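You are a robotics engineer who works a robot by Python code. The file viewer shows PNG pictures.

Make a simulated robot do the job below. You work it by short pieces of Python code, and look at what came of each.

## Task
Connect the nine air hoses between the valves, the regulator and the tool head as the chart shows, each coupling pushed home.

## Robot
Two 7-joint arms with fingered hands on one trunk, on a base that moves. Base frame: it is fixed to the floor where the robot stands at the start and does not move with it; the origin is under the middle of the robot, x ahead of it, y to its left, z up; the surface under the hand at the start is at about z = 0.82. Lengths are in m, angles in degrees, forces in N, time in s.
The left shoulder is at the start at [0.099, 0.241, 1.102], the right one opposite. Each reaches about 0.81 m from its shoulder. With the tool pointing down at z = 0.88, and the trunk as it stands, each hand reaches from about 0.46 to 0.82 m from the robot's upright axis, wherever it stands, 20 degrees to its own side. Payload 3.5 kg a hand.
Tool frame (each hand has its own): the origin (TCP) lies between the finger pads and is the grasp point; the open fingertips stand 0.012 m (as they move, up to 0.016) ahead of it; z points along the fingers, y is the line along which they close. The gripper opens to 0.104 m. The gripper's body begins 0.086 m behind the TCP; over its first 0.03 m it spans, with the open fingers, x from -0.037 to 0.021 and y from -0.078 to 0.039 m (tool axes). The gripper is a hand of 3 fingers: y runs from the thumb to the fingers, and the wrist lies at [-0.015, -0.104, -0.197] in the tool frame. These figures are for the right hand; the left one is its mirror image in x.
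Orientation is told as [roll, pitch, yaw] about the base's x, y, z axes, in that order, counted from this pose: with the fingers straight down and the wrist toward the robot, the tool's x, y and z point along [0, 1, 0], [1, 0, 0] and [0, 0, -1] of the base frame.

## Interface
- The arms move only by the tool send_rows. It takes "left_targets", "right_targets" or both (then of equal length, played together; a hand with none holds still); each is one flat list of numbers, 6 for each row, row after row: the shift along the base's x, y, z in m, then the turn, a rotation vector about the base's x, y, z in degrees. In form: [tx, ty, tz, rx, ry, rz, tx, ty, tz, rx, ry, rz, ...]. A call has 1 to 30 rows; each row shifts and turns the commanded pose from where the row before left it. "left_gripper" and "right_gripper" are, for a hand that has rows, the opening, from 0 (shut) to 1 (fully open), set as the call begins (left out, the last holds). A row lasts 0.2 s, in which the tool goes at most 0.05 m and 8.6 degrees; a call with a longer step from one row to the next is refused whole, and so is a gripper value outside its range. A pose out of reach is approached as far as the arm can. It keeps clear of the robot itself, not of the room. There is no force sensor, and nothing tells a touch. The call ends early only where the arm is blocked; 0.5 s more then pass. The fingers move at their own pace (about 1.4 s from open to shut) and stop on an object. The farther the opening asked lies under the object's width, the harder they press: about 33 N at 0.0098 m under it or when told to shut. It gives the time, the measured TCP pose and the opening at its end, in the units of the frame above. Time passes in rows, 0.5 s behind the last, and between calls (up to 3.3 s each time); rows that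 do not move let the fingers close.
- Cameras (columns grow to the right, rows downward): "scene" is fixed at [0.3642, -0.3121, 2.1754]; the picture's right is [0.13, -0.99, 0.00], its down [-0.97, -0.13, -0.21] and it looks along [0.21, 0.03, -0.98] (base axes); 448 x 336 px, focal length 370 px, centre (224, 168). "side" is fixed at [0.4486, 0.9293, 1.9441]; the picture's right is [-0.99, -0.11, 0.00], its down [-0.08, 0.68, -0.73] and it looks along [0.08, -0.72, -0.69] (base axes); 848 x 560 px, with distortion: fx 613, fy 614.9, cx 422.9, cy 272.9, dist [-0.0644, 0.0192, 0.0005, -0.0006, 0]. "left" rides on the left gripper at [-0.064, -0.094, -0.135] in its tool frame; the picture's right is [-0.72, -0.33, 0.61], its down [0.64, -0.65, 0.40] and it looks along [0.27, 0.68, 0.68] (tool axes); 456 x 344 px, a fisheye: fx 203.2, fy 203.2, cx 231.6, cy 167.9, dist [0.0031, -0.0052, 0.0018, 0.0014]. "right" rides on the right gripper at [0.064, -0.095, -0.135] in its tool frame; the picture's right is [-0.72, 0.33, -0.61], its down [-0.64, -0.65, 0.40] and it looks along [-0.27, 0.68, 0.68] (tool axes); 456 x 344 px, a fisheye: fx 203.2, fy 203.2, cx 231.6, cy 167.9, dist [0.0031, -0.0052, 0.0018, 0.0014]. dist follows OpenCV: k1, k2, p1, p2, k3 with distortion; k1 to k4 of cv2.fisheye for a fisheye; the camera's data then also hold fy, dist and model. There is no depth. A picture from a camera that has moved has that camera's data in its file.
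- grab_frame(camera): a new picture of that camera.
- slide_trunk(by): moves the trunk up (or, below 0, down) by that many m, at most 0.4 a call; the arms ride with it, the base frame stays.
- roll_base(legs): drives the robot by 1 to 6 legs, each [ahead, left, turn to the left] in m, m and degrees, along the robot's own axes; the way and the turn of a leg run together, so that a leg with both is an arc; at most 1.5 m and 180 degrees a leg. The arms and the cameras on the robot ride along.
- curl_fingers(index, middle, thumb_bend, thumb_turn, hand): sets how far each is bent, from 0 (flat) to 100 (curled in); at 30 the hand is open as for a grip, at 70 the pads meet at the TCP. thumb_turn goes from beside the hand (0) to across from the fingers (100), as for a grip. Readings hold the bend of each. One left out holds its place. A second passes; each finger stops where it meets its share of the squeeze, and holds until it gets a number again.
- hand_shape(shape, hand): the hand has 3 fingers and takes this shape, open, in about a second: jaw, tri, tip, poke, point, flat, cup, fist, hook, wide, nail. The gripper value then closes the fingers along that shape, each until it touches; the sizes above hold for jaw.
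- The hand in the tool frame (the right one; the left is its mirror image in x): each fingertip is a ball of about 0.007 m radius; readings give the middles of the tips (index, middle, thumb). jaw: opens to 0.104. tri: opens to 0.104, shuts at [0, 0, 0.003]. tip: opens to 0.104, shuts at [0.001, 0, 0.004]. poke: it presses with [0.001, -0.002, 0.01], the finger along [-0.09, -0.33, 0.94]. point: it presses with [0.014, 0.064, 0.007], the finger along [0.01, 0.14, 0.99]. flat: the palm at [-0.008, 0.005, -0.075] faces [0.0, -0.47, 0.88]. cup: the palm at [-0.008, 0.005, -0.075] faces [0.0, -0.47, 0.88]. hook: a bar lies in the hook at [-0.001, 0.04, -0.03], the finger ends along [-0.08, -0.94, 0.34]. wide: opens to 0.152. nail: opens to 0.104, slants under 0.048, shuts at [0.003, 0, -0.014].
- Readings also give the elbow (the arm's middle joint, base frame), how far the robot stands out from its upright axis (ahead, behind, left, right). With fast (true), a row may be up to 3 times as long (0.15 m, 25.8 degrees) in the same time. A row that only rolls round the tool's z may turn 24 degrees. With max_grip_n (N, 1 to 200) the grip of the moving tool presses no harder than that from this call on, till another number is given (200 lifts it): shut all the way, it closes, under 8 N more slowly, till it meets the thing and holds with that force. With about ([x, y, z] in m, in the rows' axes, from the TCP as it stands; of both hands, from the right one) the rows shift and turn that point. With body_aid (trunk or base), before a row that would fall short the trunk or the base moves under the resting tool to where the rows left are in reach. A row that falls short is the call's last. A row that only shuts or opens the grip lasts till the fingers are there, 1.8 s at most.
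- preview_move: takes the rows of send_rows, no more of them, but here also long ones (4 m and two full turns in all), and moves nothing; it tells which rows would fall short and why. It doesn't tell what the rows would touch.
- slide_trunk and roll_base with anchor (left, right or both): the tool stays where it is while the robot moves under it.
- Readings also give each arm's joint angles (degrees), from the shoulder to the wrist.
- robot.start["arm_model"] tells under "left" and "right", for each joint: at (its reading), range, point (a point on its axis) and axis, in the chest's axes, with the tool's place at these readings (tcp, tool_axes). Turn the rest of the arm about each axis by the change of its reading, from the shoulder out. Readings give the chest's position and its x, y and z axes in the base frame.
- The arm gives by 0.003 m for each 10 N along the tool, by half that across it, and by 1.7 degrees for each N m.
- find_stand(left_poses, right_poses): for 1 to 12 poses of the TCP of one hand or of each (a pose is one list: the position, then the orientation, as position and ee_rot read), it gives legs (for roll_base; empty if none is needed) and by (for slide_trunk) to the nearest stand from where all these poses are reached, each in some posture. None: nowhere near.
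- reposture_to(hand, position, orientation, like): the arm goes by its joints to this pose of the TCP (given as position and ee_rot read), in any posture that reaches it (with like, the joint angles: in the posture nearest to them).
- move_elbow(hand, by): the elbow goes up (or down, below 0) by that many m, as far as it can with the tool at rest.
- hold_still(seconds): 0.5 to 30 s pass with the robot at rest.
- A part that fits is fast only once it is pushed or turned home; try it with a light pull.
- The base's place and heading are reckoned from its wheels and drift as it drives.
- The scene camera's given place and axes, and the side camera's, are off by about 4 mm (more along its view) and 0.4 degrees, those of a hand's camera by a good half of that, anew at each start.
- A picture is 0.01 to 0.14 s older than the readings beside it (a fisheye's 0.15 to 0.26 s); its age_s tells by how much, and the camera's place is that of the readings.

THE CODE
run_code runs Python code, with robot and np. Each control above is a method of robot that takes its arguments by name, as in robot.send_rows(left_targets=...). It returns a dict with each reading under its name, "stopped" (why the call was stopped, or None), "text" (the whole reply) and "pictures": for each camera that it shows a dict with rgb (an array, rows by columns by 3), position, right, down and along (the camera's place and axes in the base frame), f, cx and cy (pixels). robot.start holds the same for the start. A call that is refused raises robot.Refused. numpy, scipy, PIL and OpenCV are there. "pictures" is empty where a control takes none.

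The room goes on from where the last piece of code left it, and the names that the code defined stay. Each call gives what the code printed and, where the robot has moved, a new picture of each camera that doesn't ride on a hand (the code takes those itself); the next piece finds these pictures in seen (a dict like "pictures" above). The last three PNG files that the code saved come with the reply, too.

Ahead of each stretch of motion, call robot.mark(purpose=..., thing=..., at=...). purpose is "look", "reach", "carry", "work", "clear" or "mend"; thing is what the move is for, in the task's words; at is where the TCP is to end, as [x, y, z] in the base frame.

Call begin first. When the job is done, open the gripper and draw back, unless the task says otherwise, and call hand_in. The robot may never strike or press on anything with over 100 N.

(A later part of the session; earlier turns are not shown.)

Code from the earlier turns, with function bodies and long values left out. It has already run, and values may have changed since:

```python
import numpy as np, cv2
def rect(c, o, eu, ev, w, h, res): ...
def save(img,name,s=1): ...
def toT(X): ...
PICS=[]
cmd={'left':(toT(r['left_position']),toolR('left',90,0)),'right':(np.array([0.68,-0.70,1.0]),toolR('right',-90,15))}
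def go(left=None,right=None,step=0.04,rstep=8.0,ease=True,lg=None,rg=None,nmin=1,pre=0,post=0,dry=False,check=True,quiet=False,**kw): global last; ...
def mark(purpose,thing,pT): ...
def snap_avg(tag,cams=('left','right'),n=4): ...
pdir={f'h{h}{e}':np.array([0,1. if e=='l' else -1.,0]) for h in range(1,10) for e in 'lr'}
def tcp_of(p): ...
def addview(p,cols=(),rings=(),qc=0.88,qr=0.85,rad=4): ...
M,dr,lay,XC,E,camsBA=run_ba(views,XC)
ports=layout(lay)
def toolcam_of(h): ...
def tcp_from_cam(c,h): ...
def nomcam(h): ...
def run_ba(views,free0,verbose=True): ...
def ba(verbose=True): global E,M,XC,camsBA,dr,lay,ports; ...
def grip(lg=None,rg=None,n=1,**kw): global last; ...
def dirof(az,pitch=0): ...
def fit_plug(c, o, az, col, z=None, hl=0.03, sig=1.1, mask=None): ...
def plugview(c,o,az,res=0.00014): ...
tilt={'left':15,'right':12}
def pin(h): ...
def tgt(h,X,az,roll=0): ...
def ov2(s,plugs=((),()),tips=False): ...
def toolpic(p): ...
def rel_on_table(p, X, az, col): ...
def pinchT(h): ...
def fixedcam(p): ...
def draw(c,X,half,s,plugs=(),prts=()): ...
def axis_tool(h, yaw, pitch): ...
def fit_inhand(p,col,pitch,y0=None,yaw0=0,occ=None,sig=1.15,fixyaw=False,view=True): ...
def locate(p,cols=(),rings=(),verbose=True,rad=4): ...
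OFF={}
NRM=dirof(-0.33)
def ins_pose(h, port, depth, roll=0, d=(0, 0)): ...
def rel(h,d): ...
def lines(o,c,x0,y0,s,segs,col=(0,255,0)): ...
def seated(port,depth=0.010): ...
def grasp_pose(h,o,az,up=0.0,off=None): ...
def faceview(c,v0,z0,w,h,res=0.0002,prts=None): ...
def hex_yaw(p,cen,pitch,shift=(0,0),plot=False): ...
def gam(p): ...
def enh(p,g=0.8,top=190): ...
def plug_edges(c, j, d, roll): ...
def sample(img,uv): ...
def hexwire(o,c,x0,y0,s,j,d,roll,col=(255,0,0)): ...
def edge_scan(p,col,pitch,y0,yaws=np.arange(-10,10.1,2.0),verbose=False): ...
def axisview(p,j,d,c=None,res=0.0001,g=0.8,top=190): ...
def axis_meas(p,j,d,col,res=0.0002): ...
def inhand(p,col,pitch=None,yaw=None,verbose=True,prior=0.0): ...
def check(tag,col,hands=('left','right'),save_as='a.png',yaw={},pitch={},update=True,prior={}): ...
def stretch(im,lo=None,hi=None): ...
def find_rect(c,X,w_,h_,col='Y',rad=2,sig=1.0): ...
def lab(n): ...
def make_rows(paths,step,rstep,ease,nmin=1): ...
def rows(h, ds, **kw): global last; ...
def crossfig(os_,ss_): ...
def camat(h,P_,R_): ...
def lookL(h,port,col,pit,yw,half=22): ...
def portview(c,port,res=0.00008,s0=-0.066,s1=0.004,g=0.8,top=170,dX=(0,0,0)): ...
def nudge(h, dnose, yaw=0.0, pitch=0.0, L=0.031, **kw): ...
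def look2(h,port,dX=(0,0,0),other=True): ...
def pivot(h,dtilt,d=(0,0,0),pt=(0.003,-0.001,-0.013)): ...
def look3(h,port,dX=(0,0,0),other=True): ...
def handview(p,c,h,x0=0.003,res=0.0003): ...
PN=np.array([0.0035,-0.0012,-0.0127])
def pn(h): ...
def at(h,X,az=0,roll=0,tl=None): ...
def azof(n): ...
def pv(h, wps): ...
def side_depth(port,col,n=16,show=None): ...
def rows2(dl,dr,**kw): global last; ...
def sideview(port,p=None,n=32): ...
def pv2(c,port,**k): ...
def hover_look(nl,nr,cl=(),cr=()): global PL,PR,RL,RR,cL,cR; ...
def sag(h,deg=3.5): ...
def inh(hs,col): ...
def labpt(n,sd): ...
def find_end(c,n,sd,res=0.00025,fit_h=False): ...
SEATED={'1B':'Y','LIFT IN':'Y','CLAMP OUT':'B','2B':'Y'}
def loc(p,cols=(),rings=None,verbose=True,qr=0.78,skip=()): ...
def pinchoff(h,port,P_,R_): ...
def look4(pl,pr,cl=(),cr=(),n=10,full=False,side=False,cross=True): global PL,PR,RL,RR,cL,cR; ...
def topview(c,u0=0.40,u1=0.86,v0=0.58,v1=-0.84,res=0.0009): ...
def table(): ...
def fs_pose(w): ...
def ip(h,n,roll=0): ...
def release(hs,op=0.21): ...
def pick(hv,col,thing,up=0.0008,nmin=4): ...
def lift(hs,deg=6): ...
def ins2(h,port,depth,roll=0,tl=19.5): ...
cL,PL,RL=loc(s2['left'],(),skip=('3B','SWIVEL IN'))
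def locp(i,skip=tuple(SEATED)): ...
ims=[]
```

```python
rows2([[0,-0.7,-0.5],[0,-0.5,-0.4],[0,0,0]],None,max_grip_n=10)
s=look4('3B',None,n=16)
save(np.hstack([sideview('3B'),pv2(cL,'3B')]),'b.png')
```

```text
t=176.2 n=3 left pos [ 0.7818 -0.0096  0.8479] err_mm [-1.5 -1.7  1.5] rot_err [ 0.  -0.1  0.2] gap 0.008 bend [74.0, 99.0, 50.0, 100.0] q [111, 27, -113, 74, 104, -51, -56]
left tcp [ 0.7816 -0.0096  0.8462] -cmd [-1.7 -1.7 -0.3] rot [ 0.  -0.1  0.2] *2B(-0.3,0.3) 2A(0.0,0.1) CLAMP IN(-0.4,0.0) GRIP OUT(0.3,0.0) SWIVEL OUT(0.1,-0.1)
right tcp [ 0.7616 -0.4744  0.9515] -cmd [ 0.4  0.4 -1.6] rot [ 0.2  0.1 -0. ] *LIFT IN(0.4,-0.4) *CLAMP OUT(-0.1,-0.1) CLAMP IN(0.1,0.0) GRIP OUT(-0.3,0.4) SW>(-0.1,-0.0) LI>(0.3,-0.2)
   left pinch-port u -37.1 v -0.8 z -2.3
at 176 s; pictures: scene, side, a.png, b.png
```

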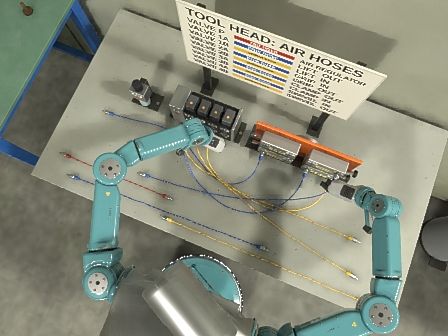

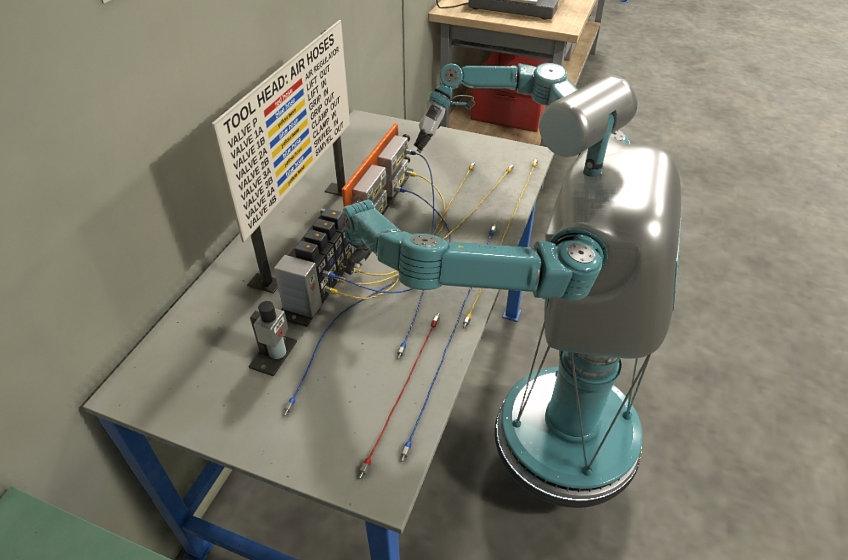

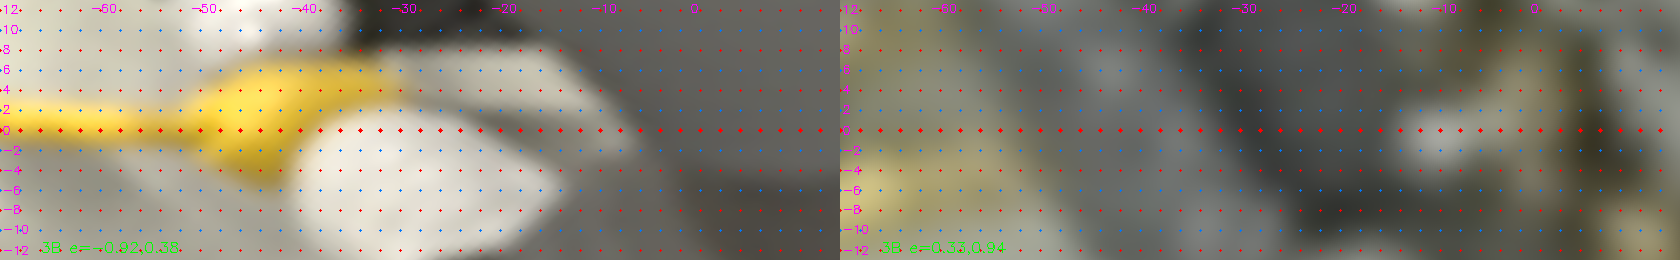

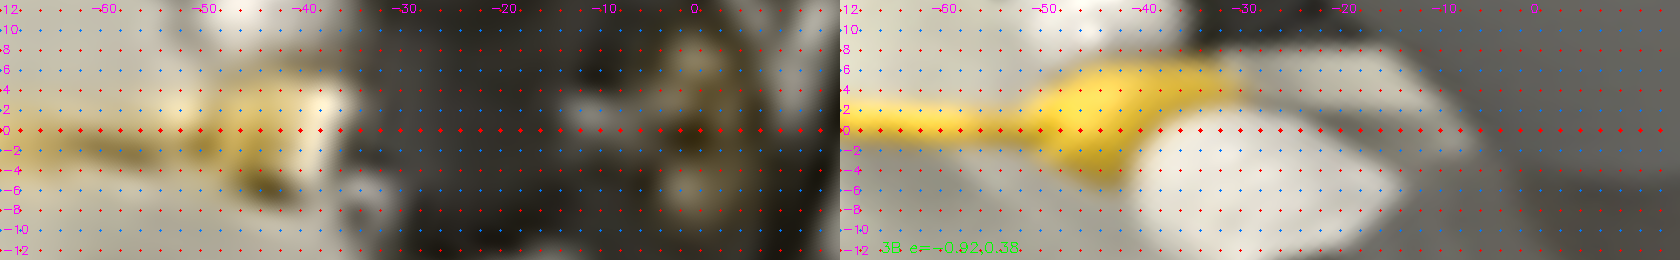

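```python
rows2([[1,0.7,0.4],[0.8,0.6,0.4],[0,0,0]],None,max_grip_n=10)
s=look4('3B',None,n=16)
save(np.hstack([sideview('3B'),pv2(cL,'3B')]),'b.png')
```

```text
t=177.1 n=3 left pos [ 0.7831 -0.0064  0.8481] err_mm [-2.1  0.2  0.9] rot_err [ 0.  -0.1  0.2] gap 0.008 bend [74.0, 99.0, 50.0, 100.0] q [111, 27, -113, 73, 104, -52, -56]
left tcp [ 0.7825 -0.0076  0.8471] -cmd [-2.6 -1.  -0.2] rot [-0.  -0.1  0.2] *2B(-0.5,0.3) 2A(-0.0,-0.1) CLAMP IN(-0.1,0.0) GRIP IN(-0.3,0.0) GRIP OUT(0.5,-0.1)
right tcp [ 0.7615 -0.4745  0.9515] -cmd [ 0.4  0.3 -1.6] rot [ 0.2  0.1 -0. ] *LIFT IN(0.4,-0.4) *CLAMP OUT(-0.2,-0.2) CLAMP IN(0.0,0.0) GRIP OUT(-0.2,0.4) SW>(-0.1,-0.0) LI>(0.3,-0.2)
   left pinch-port u -36.2 v 1.2 z -1.4
at 177 s; pictures: scene, side, a.png, b.png
```

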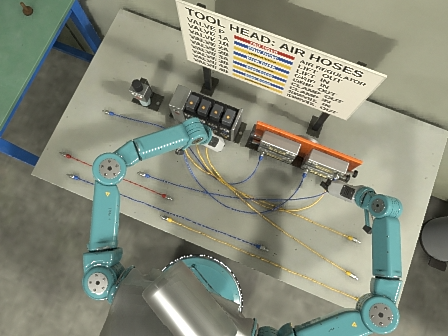

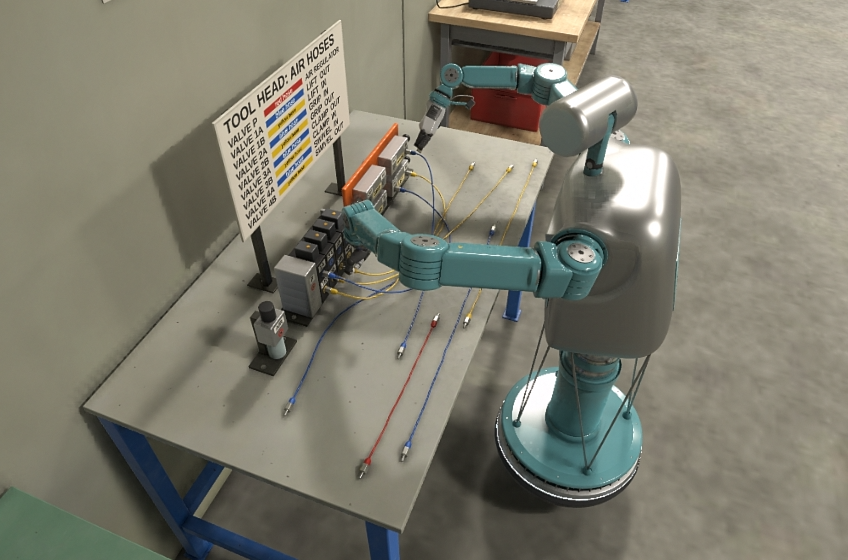

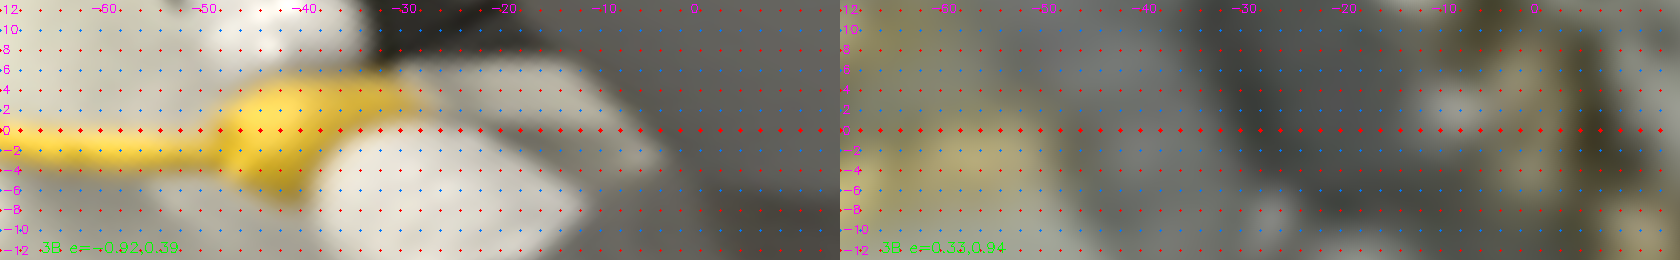

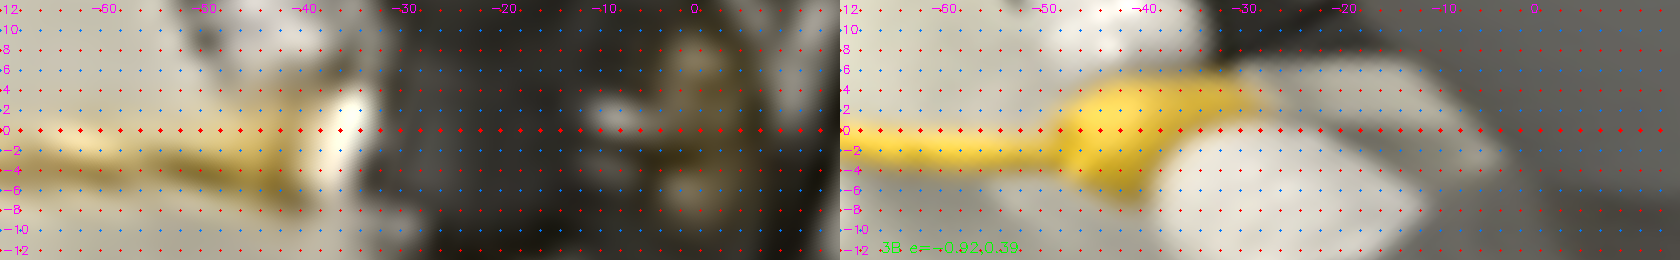

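```python
rows2([[2.2,0,0],[2.2,0.2,0.2],[0,0,0]],None,max_grip_n=10)
s=look4('3B',None,n=16)
save(np.hstack([sideview('3B'),pv2(cL,'3B')]),'b.png')
```

```text
t=178.1 n=3 left pos [ 0.7855 -0.0068  0.8491] err_mm [-4.  -0.4  1.7] rot_err [-0.   0.1  0.1] gap 0.0081 bend [75.0, 100.0, 50.0, 100.0] q [111, 26, -113, 72, 105, -52, -58]
left tcp [ 0.7862 -0.0074  0.8471] -cmd [-3.4 -1.  -0.3] rot [ 0.1 -0.1  0.1] *2B(-0.7,0.4) *1A(0.1,0.8) 2A(0.1,-0.2) CLAMP IN(-0.2,0.0) GRIP OUT(0.3,0.1) SWIVEL OUT(0.0,-0.1)
right tcp [ 0.7614 -0.4744  0.9516] -cmd [ 0.3  0.4 -1.6] rot [ 0.2  0.1 -0. ] *LIFT IN(0.4,-0.4) *CLAMP OUT(-0.1,-0.2) CLAMP IN(0.0,0.0) GRIP OUT(-0.3,0.4) SW>(-0.1,-0.1) LI>(0.4,-0.2)
   left pinch-port u -32.5 v 1.3 z -1.3
at 178 s; pictures: scene, side, a.png, b.png
```

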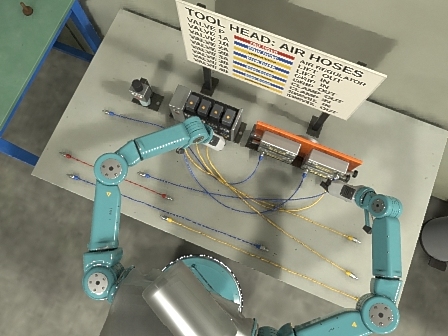

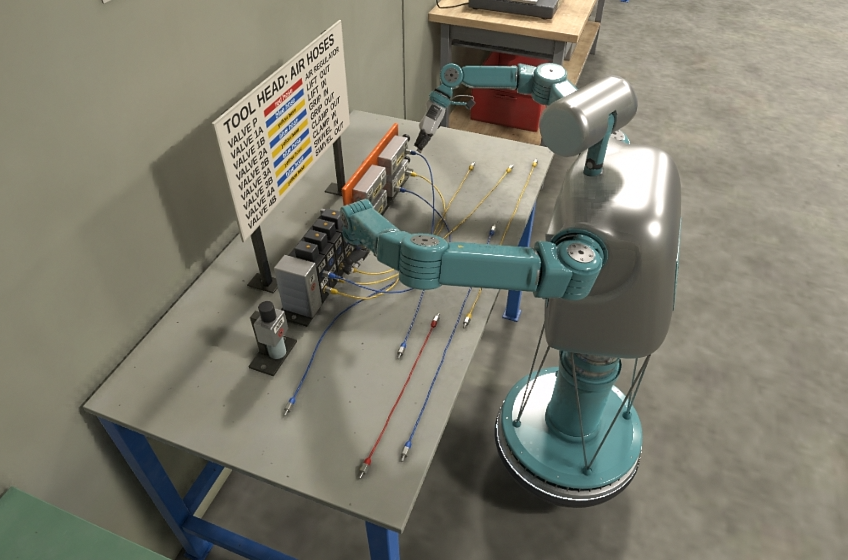

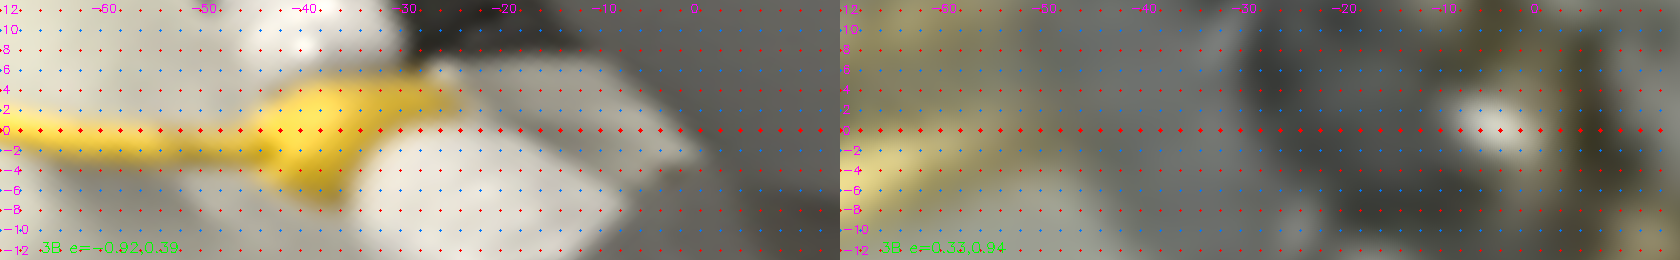

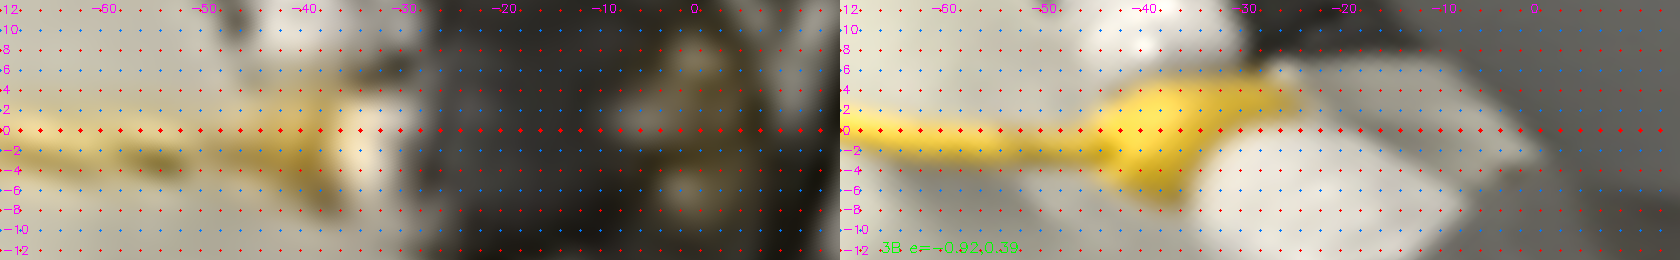

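```python
rows2([[1.5,-0.3,0.8],[3,0,0.5],[3,0.2,0],[3,0.4,0],[3,0.4,0],[2,0.3,0],[0,0,0]],None,max_grip_n=24)
s=look4('3B',None,n=10)
save(np.hstack([sideview('3B'),pv2(cL,'3B')]),'b.png')
```

```text
t=179.7 n=7 left pos [ 0.7972 -0.0071  0.848 ] err_mm [-7.8 -1.7 -0.7] rot_err [ 0.2  0.4 -0. ] gap 0.0065 bend [75.0, 100.0, 50.0, 100.0] q [109, 24, -111, 66, 106, -54, -61]
left tcp [ 0.7965 -0.0082  0.8477] -cmd [-8.5 -2.8 -1.1] rot [ 0.2  0.3 -0. ] *2B(-0.7,0.3) *1A(-0.0,0.8) CLAMP IN(-0.3,-0.1) GRIP OUT(0.4,-0.1) GR<(0.0,0.1)
right tcp [ 0.7604 -0.4747  0.9521] -cmd [-0.7  0.2 -1. ] rot [ 0.2 -0.  -0.1] *LIFT IN(0.5,-0.2) *CLAMP OUT(-0.3,-0.0) 4B(0.4,-0.0) CLAMP IN(-0.1,0.1) GRIP OUT(-0.4,0.2) SW>(0.1,-0.2) LI>(0.2,-0.1)
   left pinch-port u -22.1 v 0.6 z -0.7
at 180 s; pictures: scene, side, a.png, b.png
```

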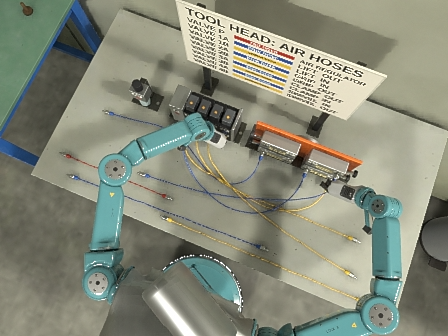

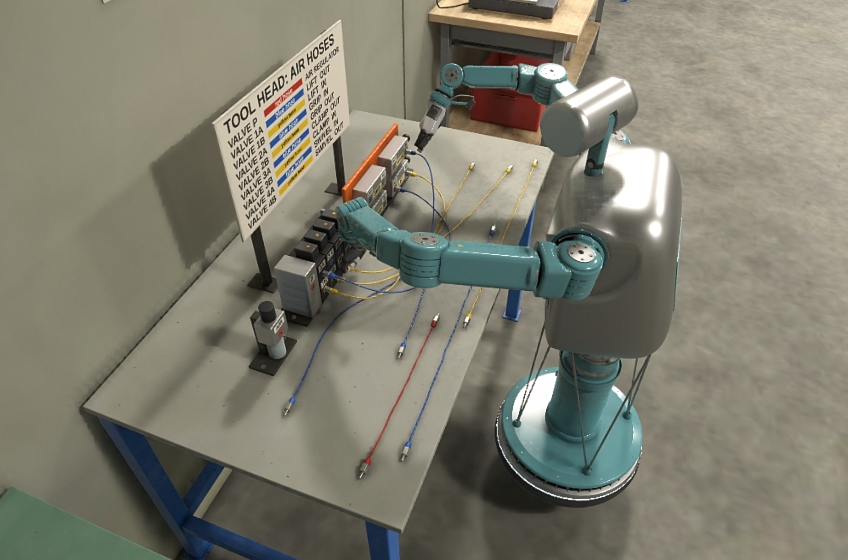

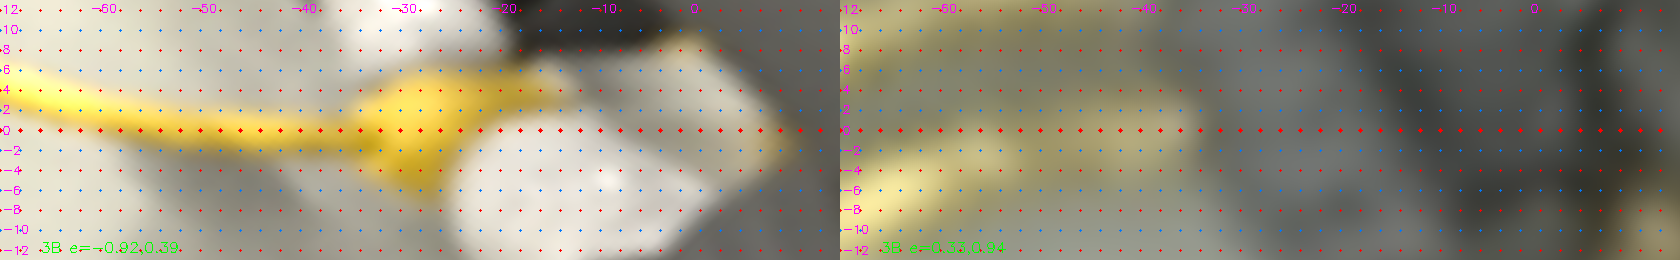

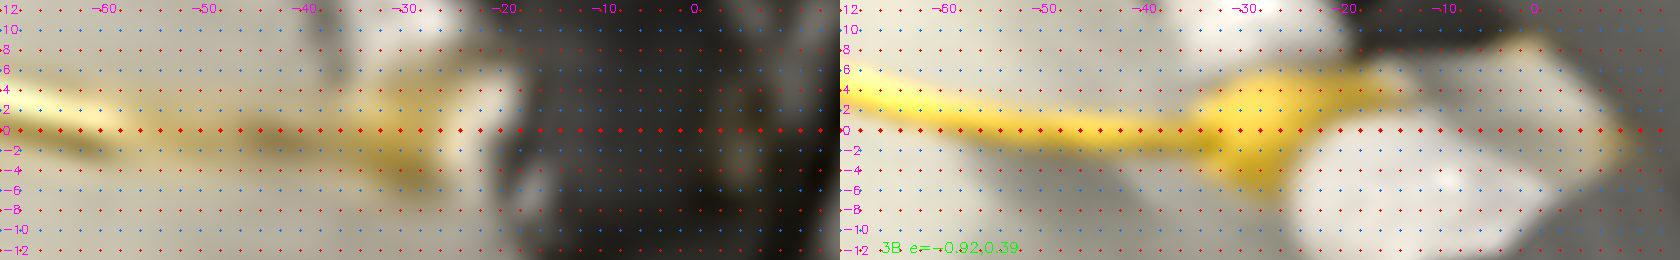

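```python
rows2([[-4,-0.8,0],[-4,-0.8,0],[-3.5,-0.4,0],[0,0,0]],None,max_grip_n=12)
s=look4('3B',None,n=10)
print(tilt, PN, XC['h7r'], azof('h7r'))
gp=grasp_pose('right',XC['h7r'],azof('h7r'),up=0.03)
w=[at('right',(0.70,-0.53,0.95),-30),at('right',(0.58,-0.62,0.91),-75),gp]
print(pv('right',w+[grasp_pose('right',XC['h7r'],azof('h7r'),up=0.0)]))
```

```text
t=180.8 n=4 left pos [ 0.7943 -0.0085  0.8499] err_mm [ 0.8 -1.1  1.2] rot_err [ 0.2 -0.2  0.3] gap 0.0055 bend [75.0, 100.0, 50.0, 100.0] q [110, 26, -111, 70, 105, -53, -58]
left tcp [ 0.7931 -0.0085  0.8487] -cmd [-0.4 -1.2  0. ] rot [ 0.2 -0.2  0.3] *2B(-0.6,0.1) *1A(0.2,0.2) CLAMP IN(-0.4,-0.0) GRIP OUT(0.2,-0.1) GR<(0.2,0.0)
right tcp [ 0.7626 -0.4739  0.9505] -cmd [ 1.5  0.9 -2.7] rot [ 0.3  0.1 -0. ] *LIFT IN(0.2,-0.3) *CLAMP OUT(-0.0,0.0) CLAMP IN(-0.0,-0.1) GRIP OUT(-0.1,0.2) SW>(0.1,0.0) LI>(0.1,-0.1)
   left pinch-port u -25.6 v 0.2 z 0.3
{'left': 23, 'right': 22} [ 0.0035 -0.0012 -0.0127] [ 0.5225 -0.6414  0.8258] -100.43292975622813
every row is in reach
right fingertips at the last pose, as now bent (base frame): [[0.362, -0.759, 0.825], [0.342, -0.749, 0.86], [0.328, -0.744, 0.826]]
at 181 s; pictures: scene, side, a.png
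```

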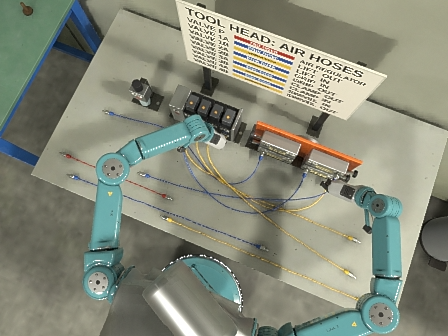

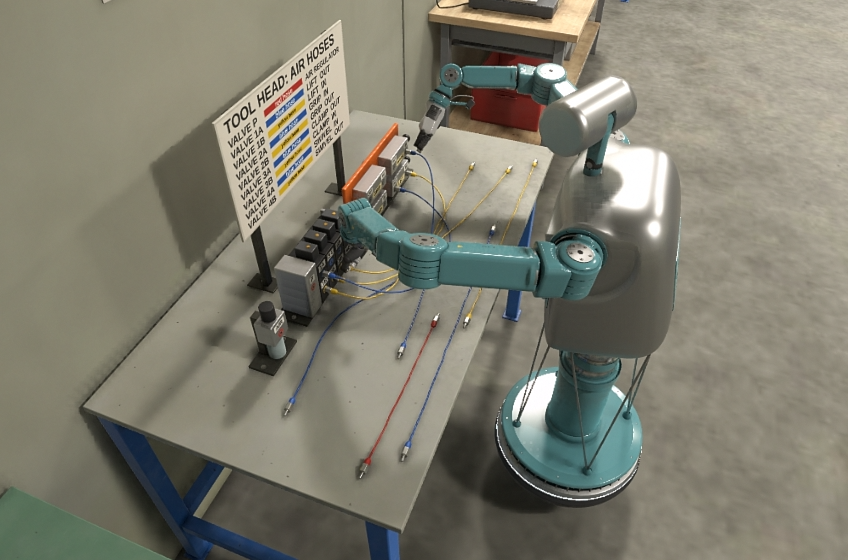

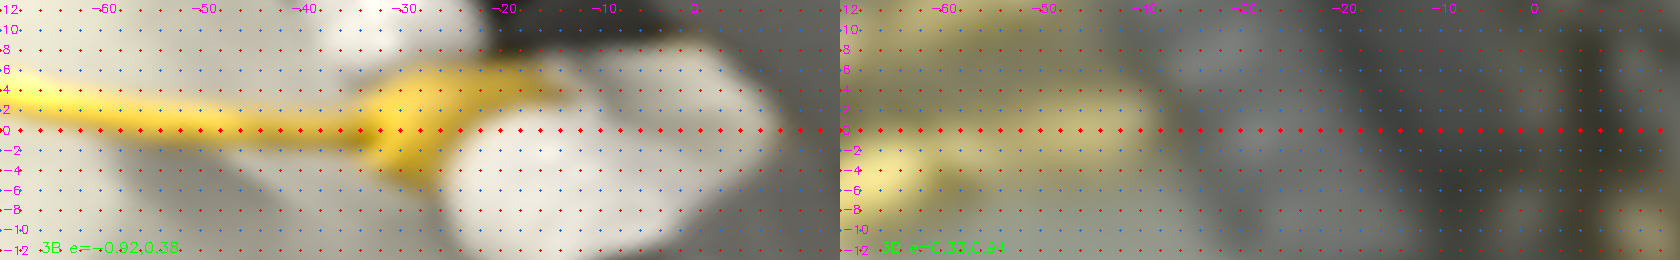

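```python
SEATED['3B']='Y'
release(['left'],0.19)
mark('reach','yellow hose plug for CLAMP IN',gp[0])
pl=cmd['left']
go(left=[(pl[0]+[-0.010,-0.008,0.022],pl[1]),(pl[0]+[-0.035,-0.012,0.05],pl[1])],right=w,rg=0.22)
hv=hover_look(None,'h7r',(),('h9r','h3r'))
save(np.hstack([side_depth('3B','Y'),side_depth('SWIVEL IN','B')]),'c.png')
```

```text
t=182.1 n=3 left pos [ 0.7937 -0.009   0.8582] err_mm [-1.3 -1.6  2.5] rot_err [ 0.  -0.2  0.3] gap 0.0184 bend [72.0, 96.0, 50.0, 100.0] q [112, 25, -113, 70, 107, -53, -59]
t=185.5 n=14 left pos [ 0.7565 -0.0202  0.9074] err_mm [-3.6 -0.8  1.7] rot_err [ 0.  -0.2  0.3] gap 0.0207 bend [72.0, 93.0, 50.0, 100.0] q [120, 29, -112, 83, 105, -56, -50]
t=185.5 n=14 right pos [ 0.5193 -0.6506  0.8446] err_mm [-1.4  0.2  1.1] rot_err [-0.2 -0.2  0.2] gap 0.0226 bend [71.0, 93.0, 50.0, 100.0] q [125, 106, -125, 139, 34, -74, 45]
left tcp [ 0.7572 -0.0198  0.9058] -cmd [-2.8 -0.5  0.1] rot [ 0.  -0.2  0.3] *2B(0.1,0.6) *3B(0.4,0.8) 2A(-0.0,-0.1) CLAMP IN(-0.0,0.1) GRIP IN(-0.0,0.1) SWIVEL OUT(0.0,-0.2)
right tcp [ 0.5201 -0.6506  0.8434] -cmd [-0.6  0.3 -0.1] rot [-0.2 -0.2  0.2] h9r(-0.3,-0.3)
h7r [ 0.524  -0.6335  0.8258] moved [1.6 7.9 0. ] az -97.9 q 0.93
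3B side depth 13.0 res 0.29 q 0.90
SWIVEL IN side depth 13.4 res 0.24 q 0.71
at 185 s; pictures: scene, side, b.png, a.png, c.png
```

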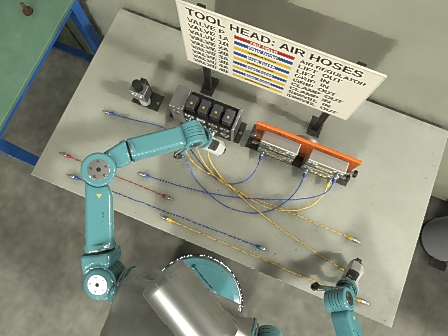

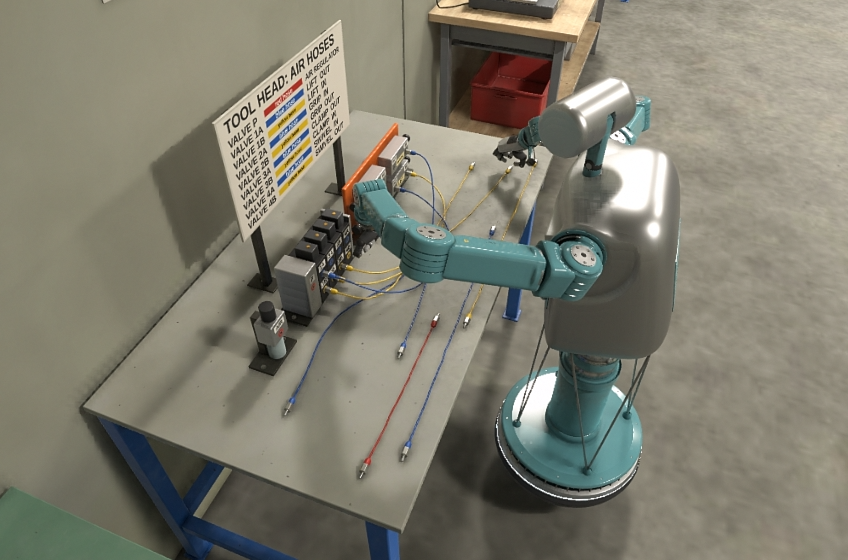

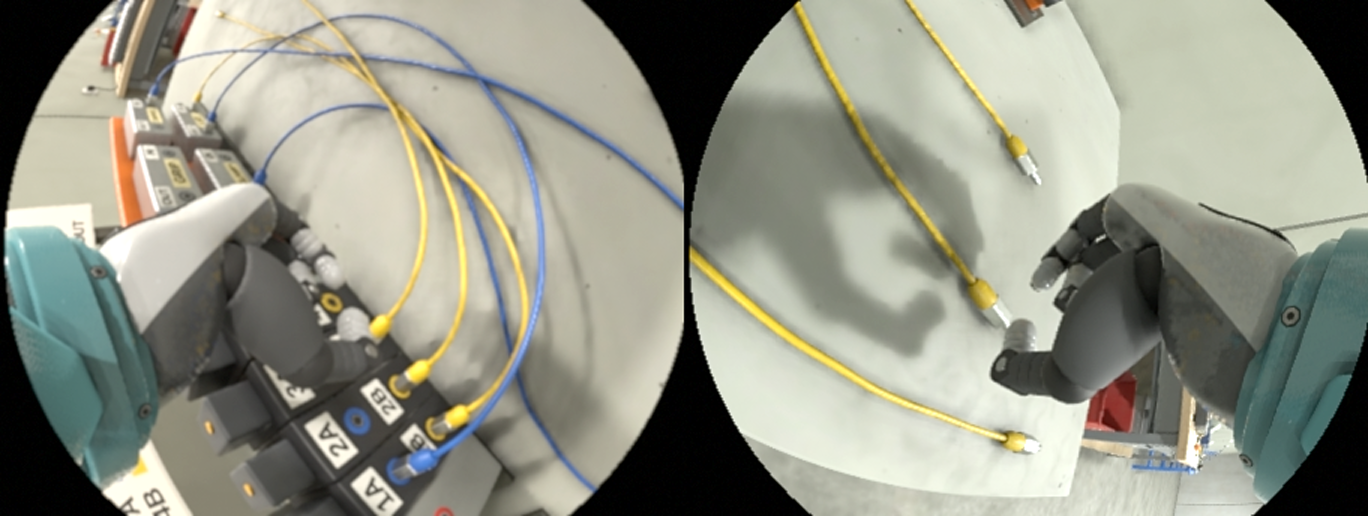

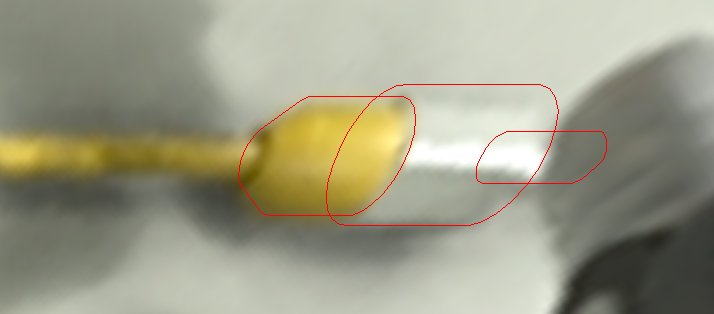

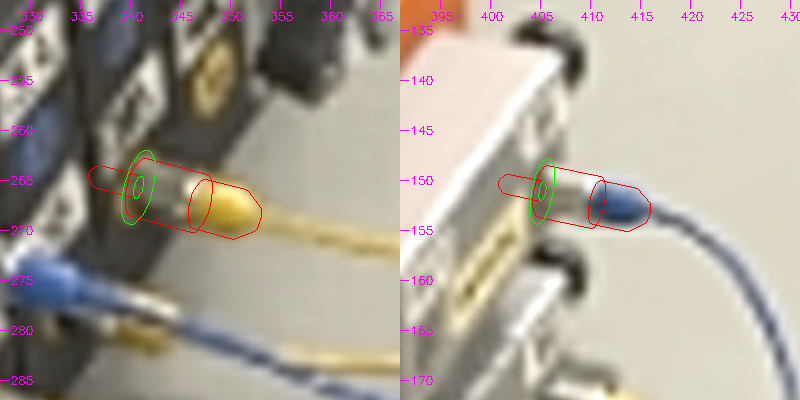

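```python
XC['h7r']=hv['right'][0]; pdir['h7r']=dirof(-100)
hv=hover_look(None,'h7r',(),('h9r','h3r'))
pick(hv,'Y','yellow hose plug for CLAMP IN')
```

```text
left tcp [ 0.7572 -0.0198  0.9058] -cmd [-2.8 -0.5  0.1] rot [ 0.  -0.2  0.3] *2B(0.1,0.6) *3B(0.4,0.8) 2A(-0.0,-0.1) CLAMP IN(-0.0,0.1) GRIP IN(-0.0,0.1) SWIVEL OUT(0.0,-0.1)
right tcp [ 0.5201 -0.6506  0.8434] -cmd [-0.6  0.3 -0.1] rot [-0.2 -0.2  0.2] h9r(-0.3,-0.3)
h7r [ 0.524  -0.6334  0.8258] moved [-0.1  0.1  0. ] az -98.2 q 0.93
t=187.4 n=0 right pos [ 0.5216 -0.6427  0.8168] err_mm [-1.6  0.4  2.5] rot_err [-0.1 -0.2 -0.2] gap 0.0121 bend [74.0, 93.0, 50.0, 100.0] q [115, 102, -125, 138, 27, -69, 53]
   tips [[0.0032, 0.0121, -0.0126], [-0.0093, -0.0043, -0.047], [0.0028, -0.0141, -0.0153]]
t=188.3 n=2 right pos [ 0.5194 -0.6426  0.8167] err_mm [-3.8  0.6  1.1] rot_err [-0.1 -0.1 -0.2] gap 0.0098 bend [74.0, 98.0, 50.0, 100.0] q [115, 102, -125, 138, 27, -69, 53]
   right off [ 0.8 -0.   1.8] y0 -1.3 | hose t 0.7 0.8 sil -8.4 (0.09) | yaw hose 0.9 long 3.5 -> 2.2 q 0.93
right [-0.0013 -0.0011 -0.0105] [-0.9265  0.0387  0.3743] [[0.0043, 0.0113, -0.0137], [-0.0093, -0.0035, -0.0544], [0.0028, -0.0141, -0.0153]]
at 188 s; pictures: scene, side, b.png, a.png, c.png
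```

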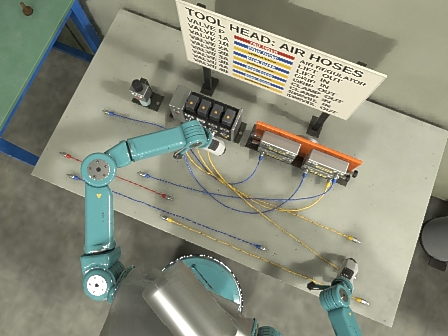

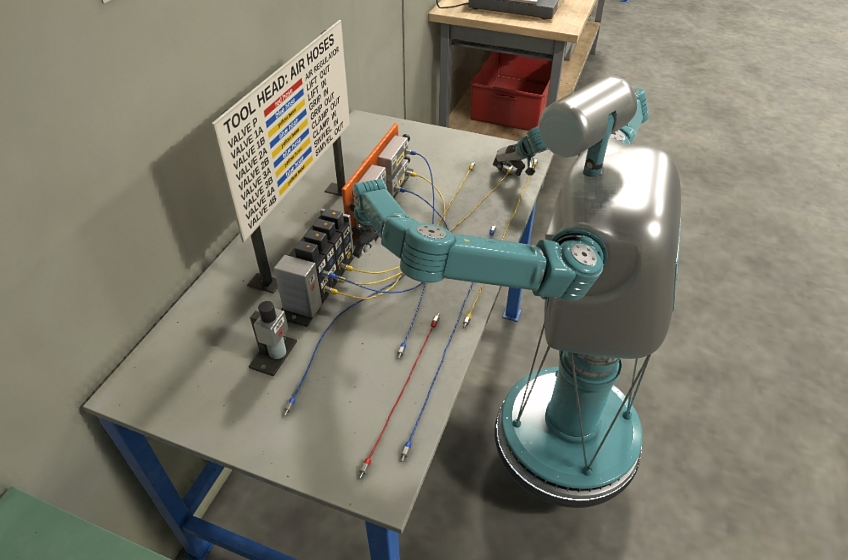

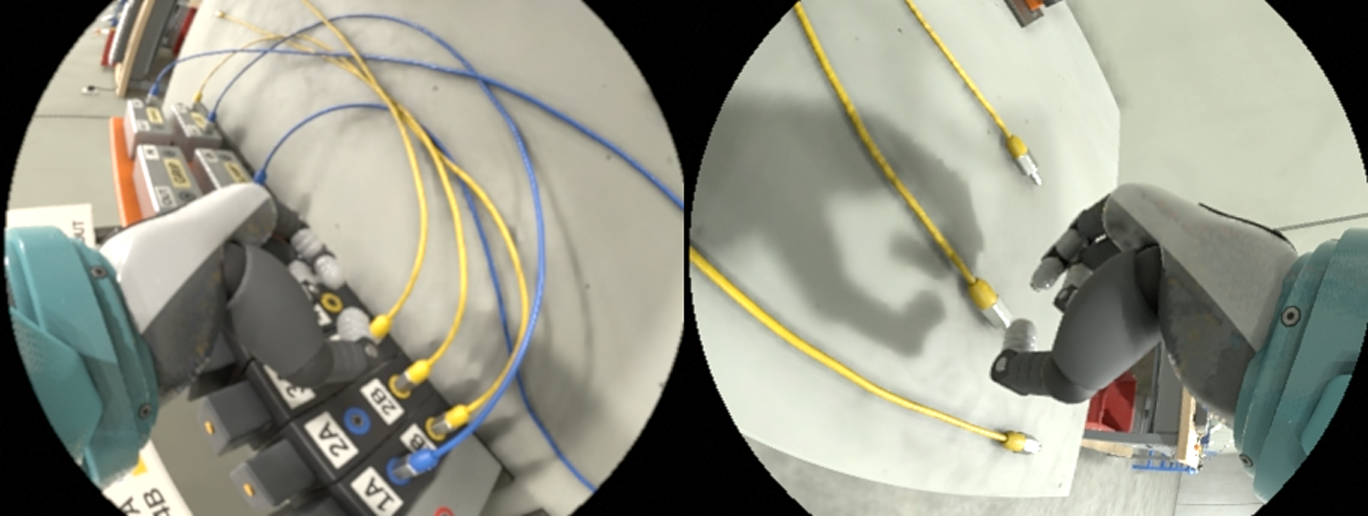

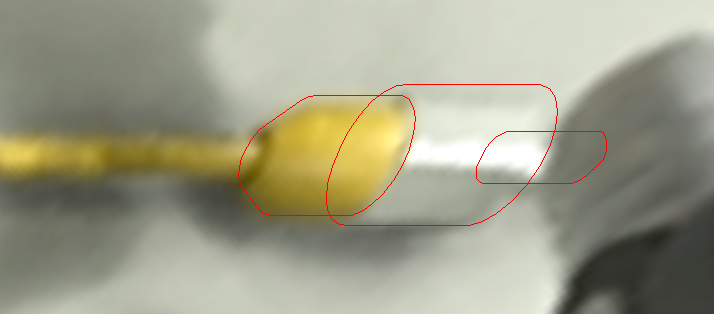

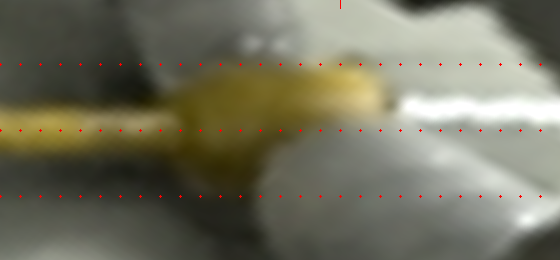

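```python
OFF['right']=np.array([-0.0015,0.0,-0.0018])
mark('carry','yellow hose plug to CLAMP IN',ports['CLAMP IN']+[-0.035,0,-0.01])
lift(['right'],6)
fin=ins2('right','CLAMP IN',-0.005)
w=[at('right',(0.555,-0.585,0.885),-85),at('right',(0.64,-0.45,0.905),-50),at('right',(0.705,-0.33,0.895),-15,tl=20),(fin[0]+[-0.022,0,0.008],fin[1]),fin]
go(right=w,max_grip_n=10)
s=look4(None,'CLAMP IN',side=False,full=True)
save(sideview('CLAMP IN'),'c.png')
```

```text
t=189.3 n=3 right pos [ 0.5205 -0.6424  0.8369] err_mm [-2.7  0.8 -0.7] rot_err [-0.1 -0.1 -0.1] gap 0.009 bend [74.0, 98.0, 50.0, 100.0] q [116, 104, -120, 139, 32, -71, 49]
right plug el 3.5 az 0.4
t=193.0 n=16 right pos [ 0.777  -0.2968  0.8446] err_mm [-0.7  0.2 -1.8] rot_err [ 0.2 -0.2 -0.2] gap 0.007 bend [75.0, 100.0, 50.0, 100.0] q [101, 34, -100, 76, 114, -42, -64]
left tcp [ 0.757  -0.0199  0.9062] -cmd [-3.  -0.5  0.4] rot [ 0.  -0.2  0.3] *2B(0.1,0.6) *3B(0.4,0.7) 2A(-0.0,-0.0) GRIP IN(-0.2,-0.1) SWIVEL OUT(0.1,0.1)
right tcp [ 0.7777 -0.2952  0.8432] -cmd [-0.1  1.8 -3.2] rot [ 0.3 -0.  -0.2] *LIFT OUT(-0.6,-0.9) 3A(0.1,0.1) 4A(0.2,-0.0) 4B(-0.1,-0.0) SWIVEL OUT(-0.1,-0.2)
   right pinch-port u -39.8 v 1.7 z -3.5
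at 193 s; pictures: scene, side, b.png, a.png, c.png
```

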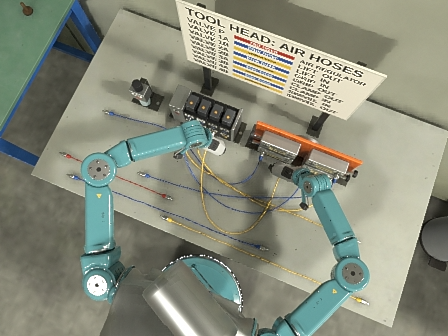

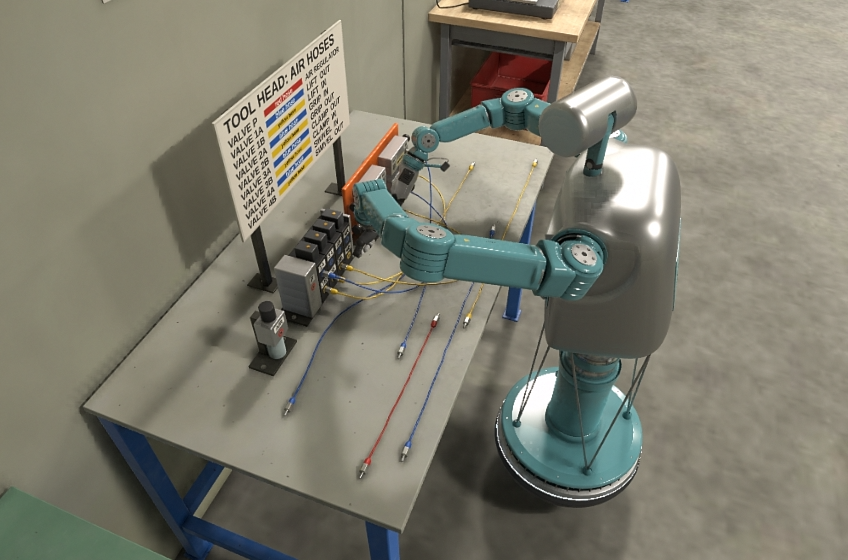

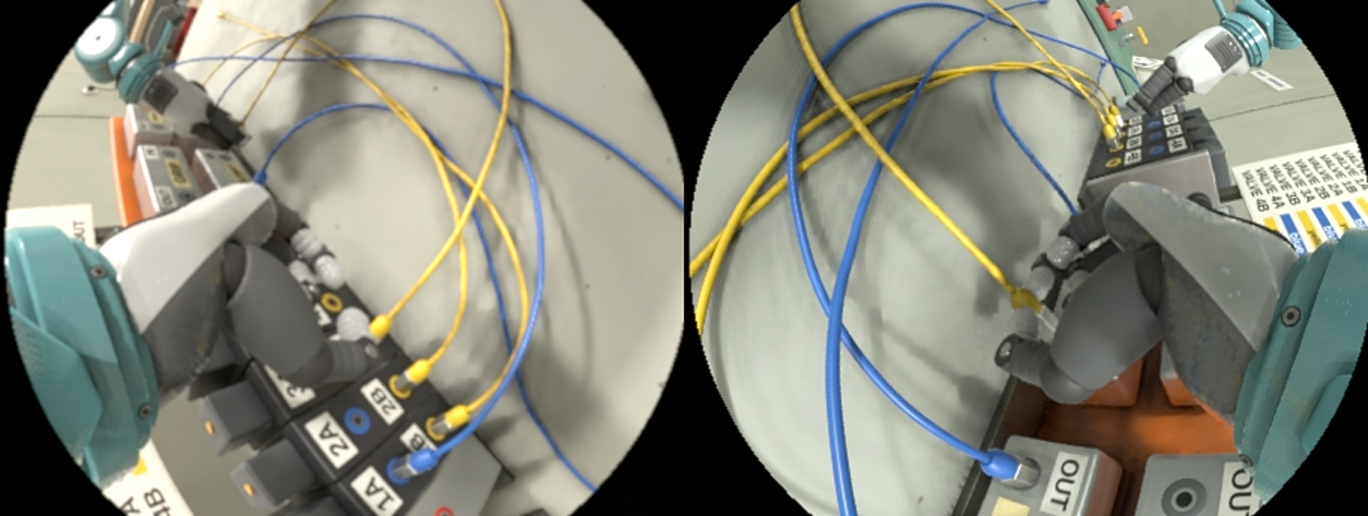

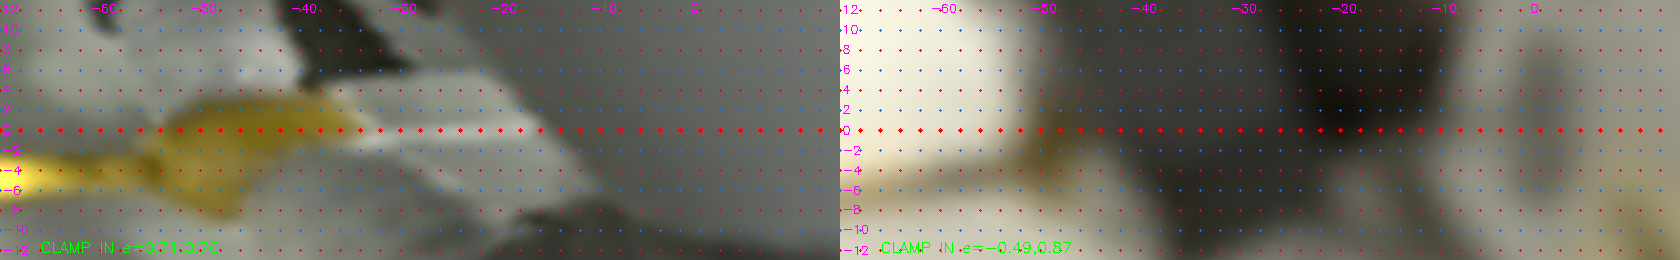

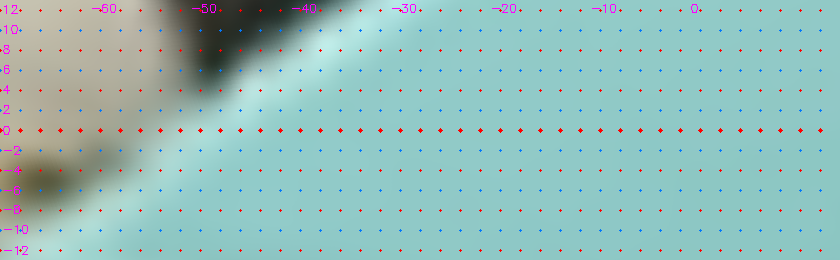

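```python
s=snap_avg('chk',('left','right'),n=40)
cL,PL,RL=loc(s['left'],(),skip=('CLAMP IN',)); cR,PR,RR=loc(s['right'],(),skip=('CLAMP IN',))
save(np.vstack([np.hstack([pv2(cR,'CLAMP IN'),pv2(cL,'CLAMP IN',g=0.8,top=90)]),np.hstack([pv2(cR,'LIFT OUT'),pv2(cL,'CLAMP OUT')])]),'a.png')
save(np.hstack([draw(enh(cL,0.7,130),ports['CLAMP IN']-0.02*NRM,25,14,[],[ports['CLAMP IN']]),draw(enh(cR,0.8,170),ports['LIFT OUT']-0.01*NRM,35,10,[seated('LIFT OUT',0.0135)],[ports['LIFT OUT']])]),'b.png')
```

```text
left tcp [ 0.757  -0.0199  0.9061] -cmd [-3.  -0.5  0.4] rot [ 0.  -0.2  0.3] *2B(0.1,0.6) *3B(0.4,0.7) 2A(-0.0,-0.0) GRIP IN(-0.2,-0.1) SWIVEL OUT(0.1,0.1)
right tcp [ 0.7777 -0.2952  0.8432] -cmd [-0.   1.8 -3.2] rot [ 0.3 -0.  -0.2] *LIFT OUT(-0.6,-0.9) 3A(0.1,0.1) 4A(0.2,-0.0) 4B(-0.1,-0.1) SWIVEL OUT(-0.1,-0.2)
at 193 s; pictures: a.png, b.png
```

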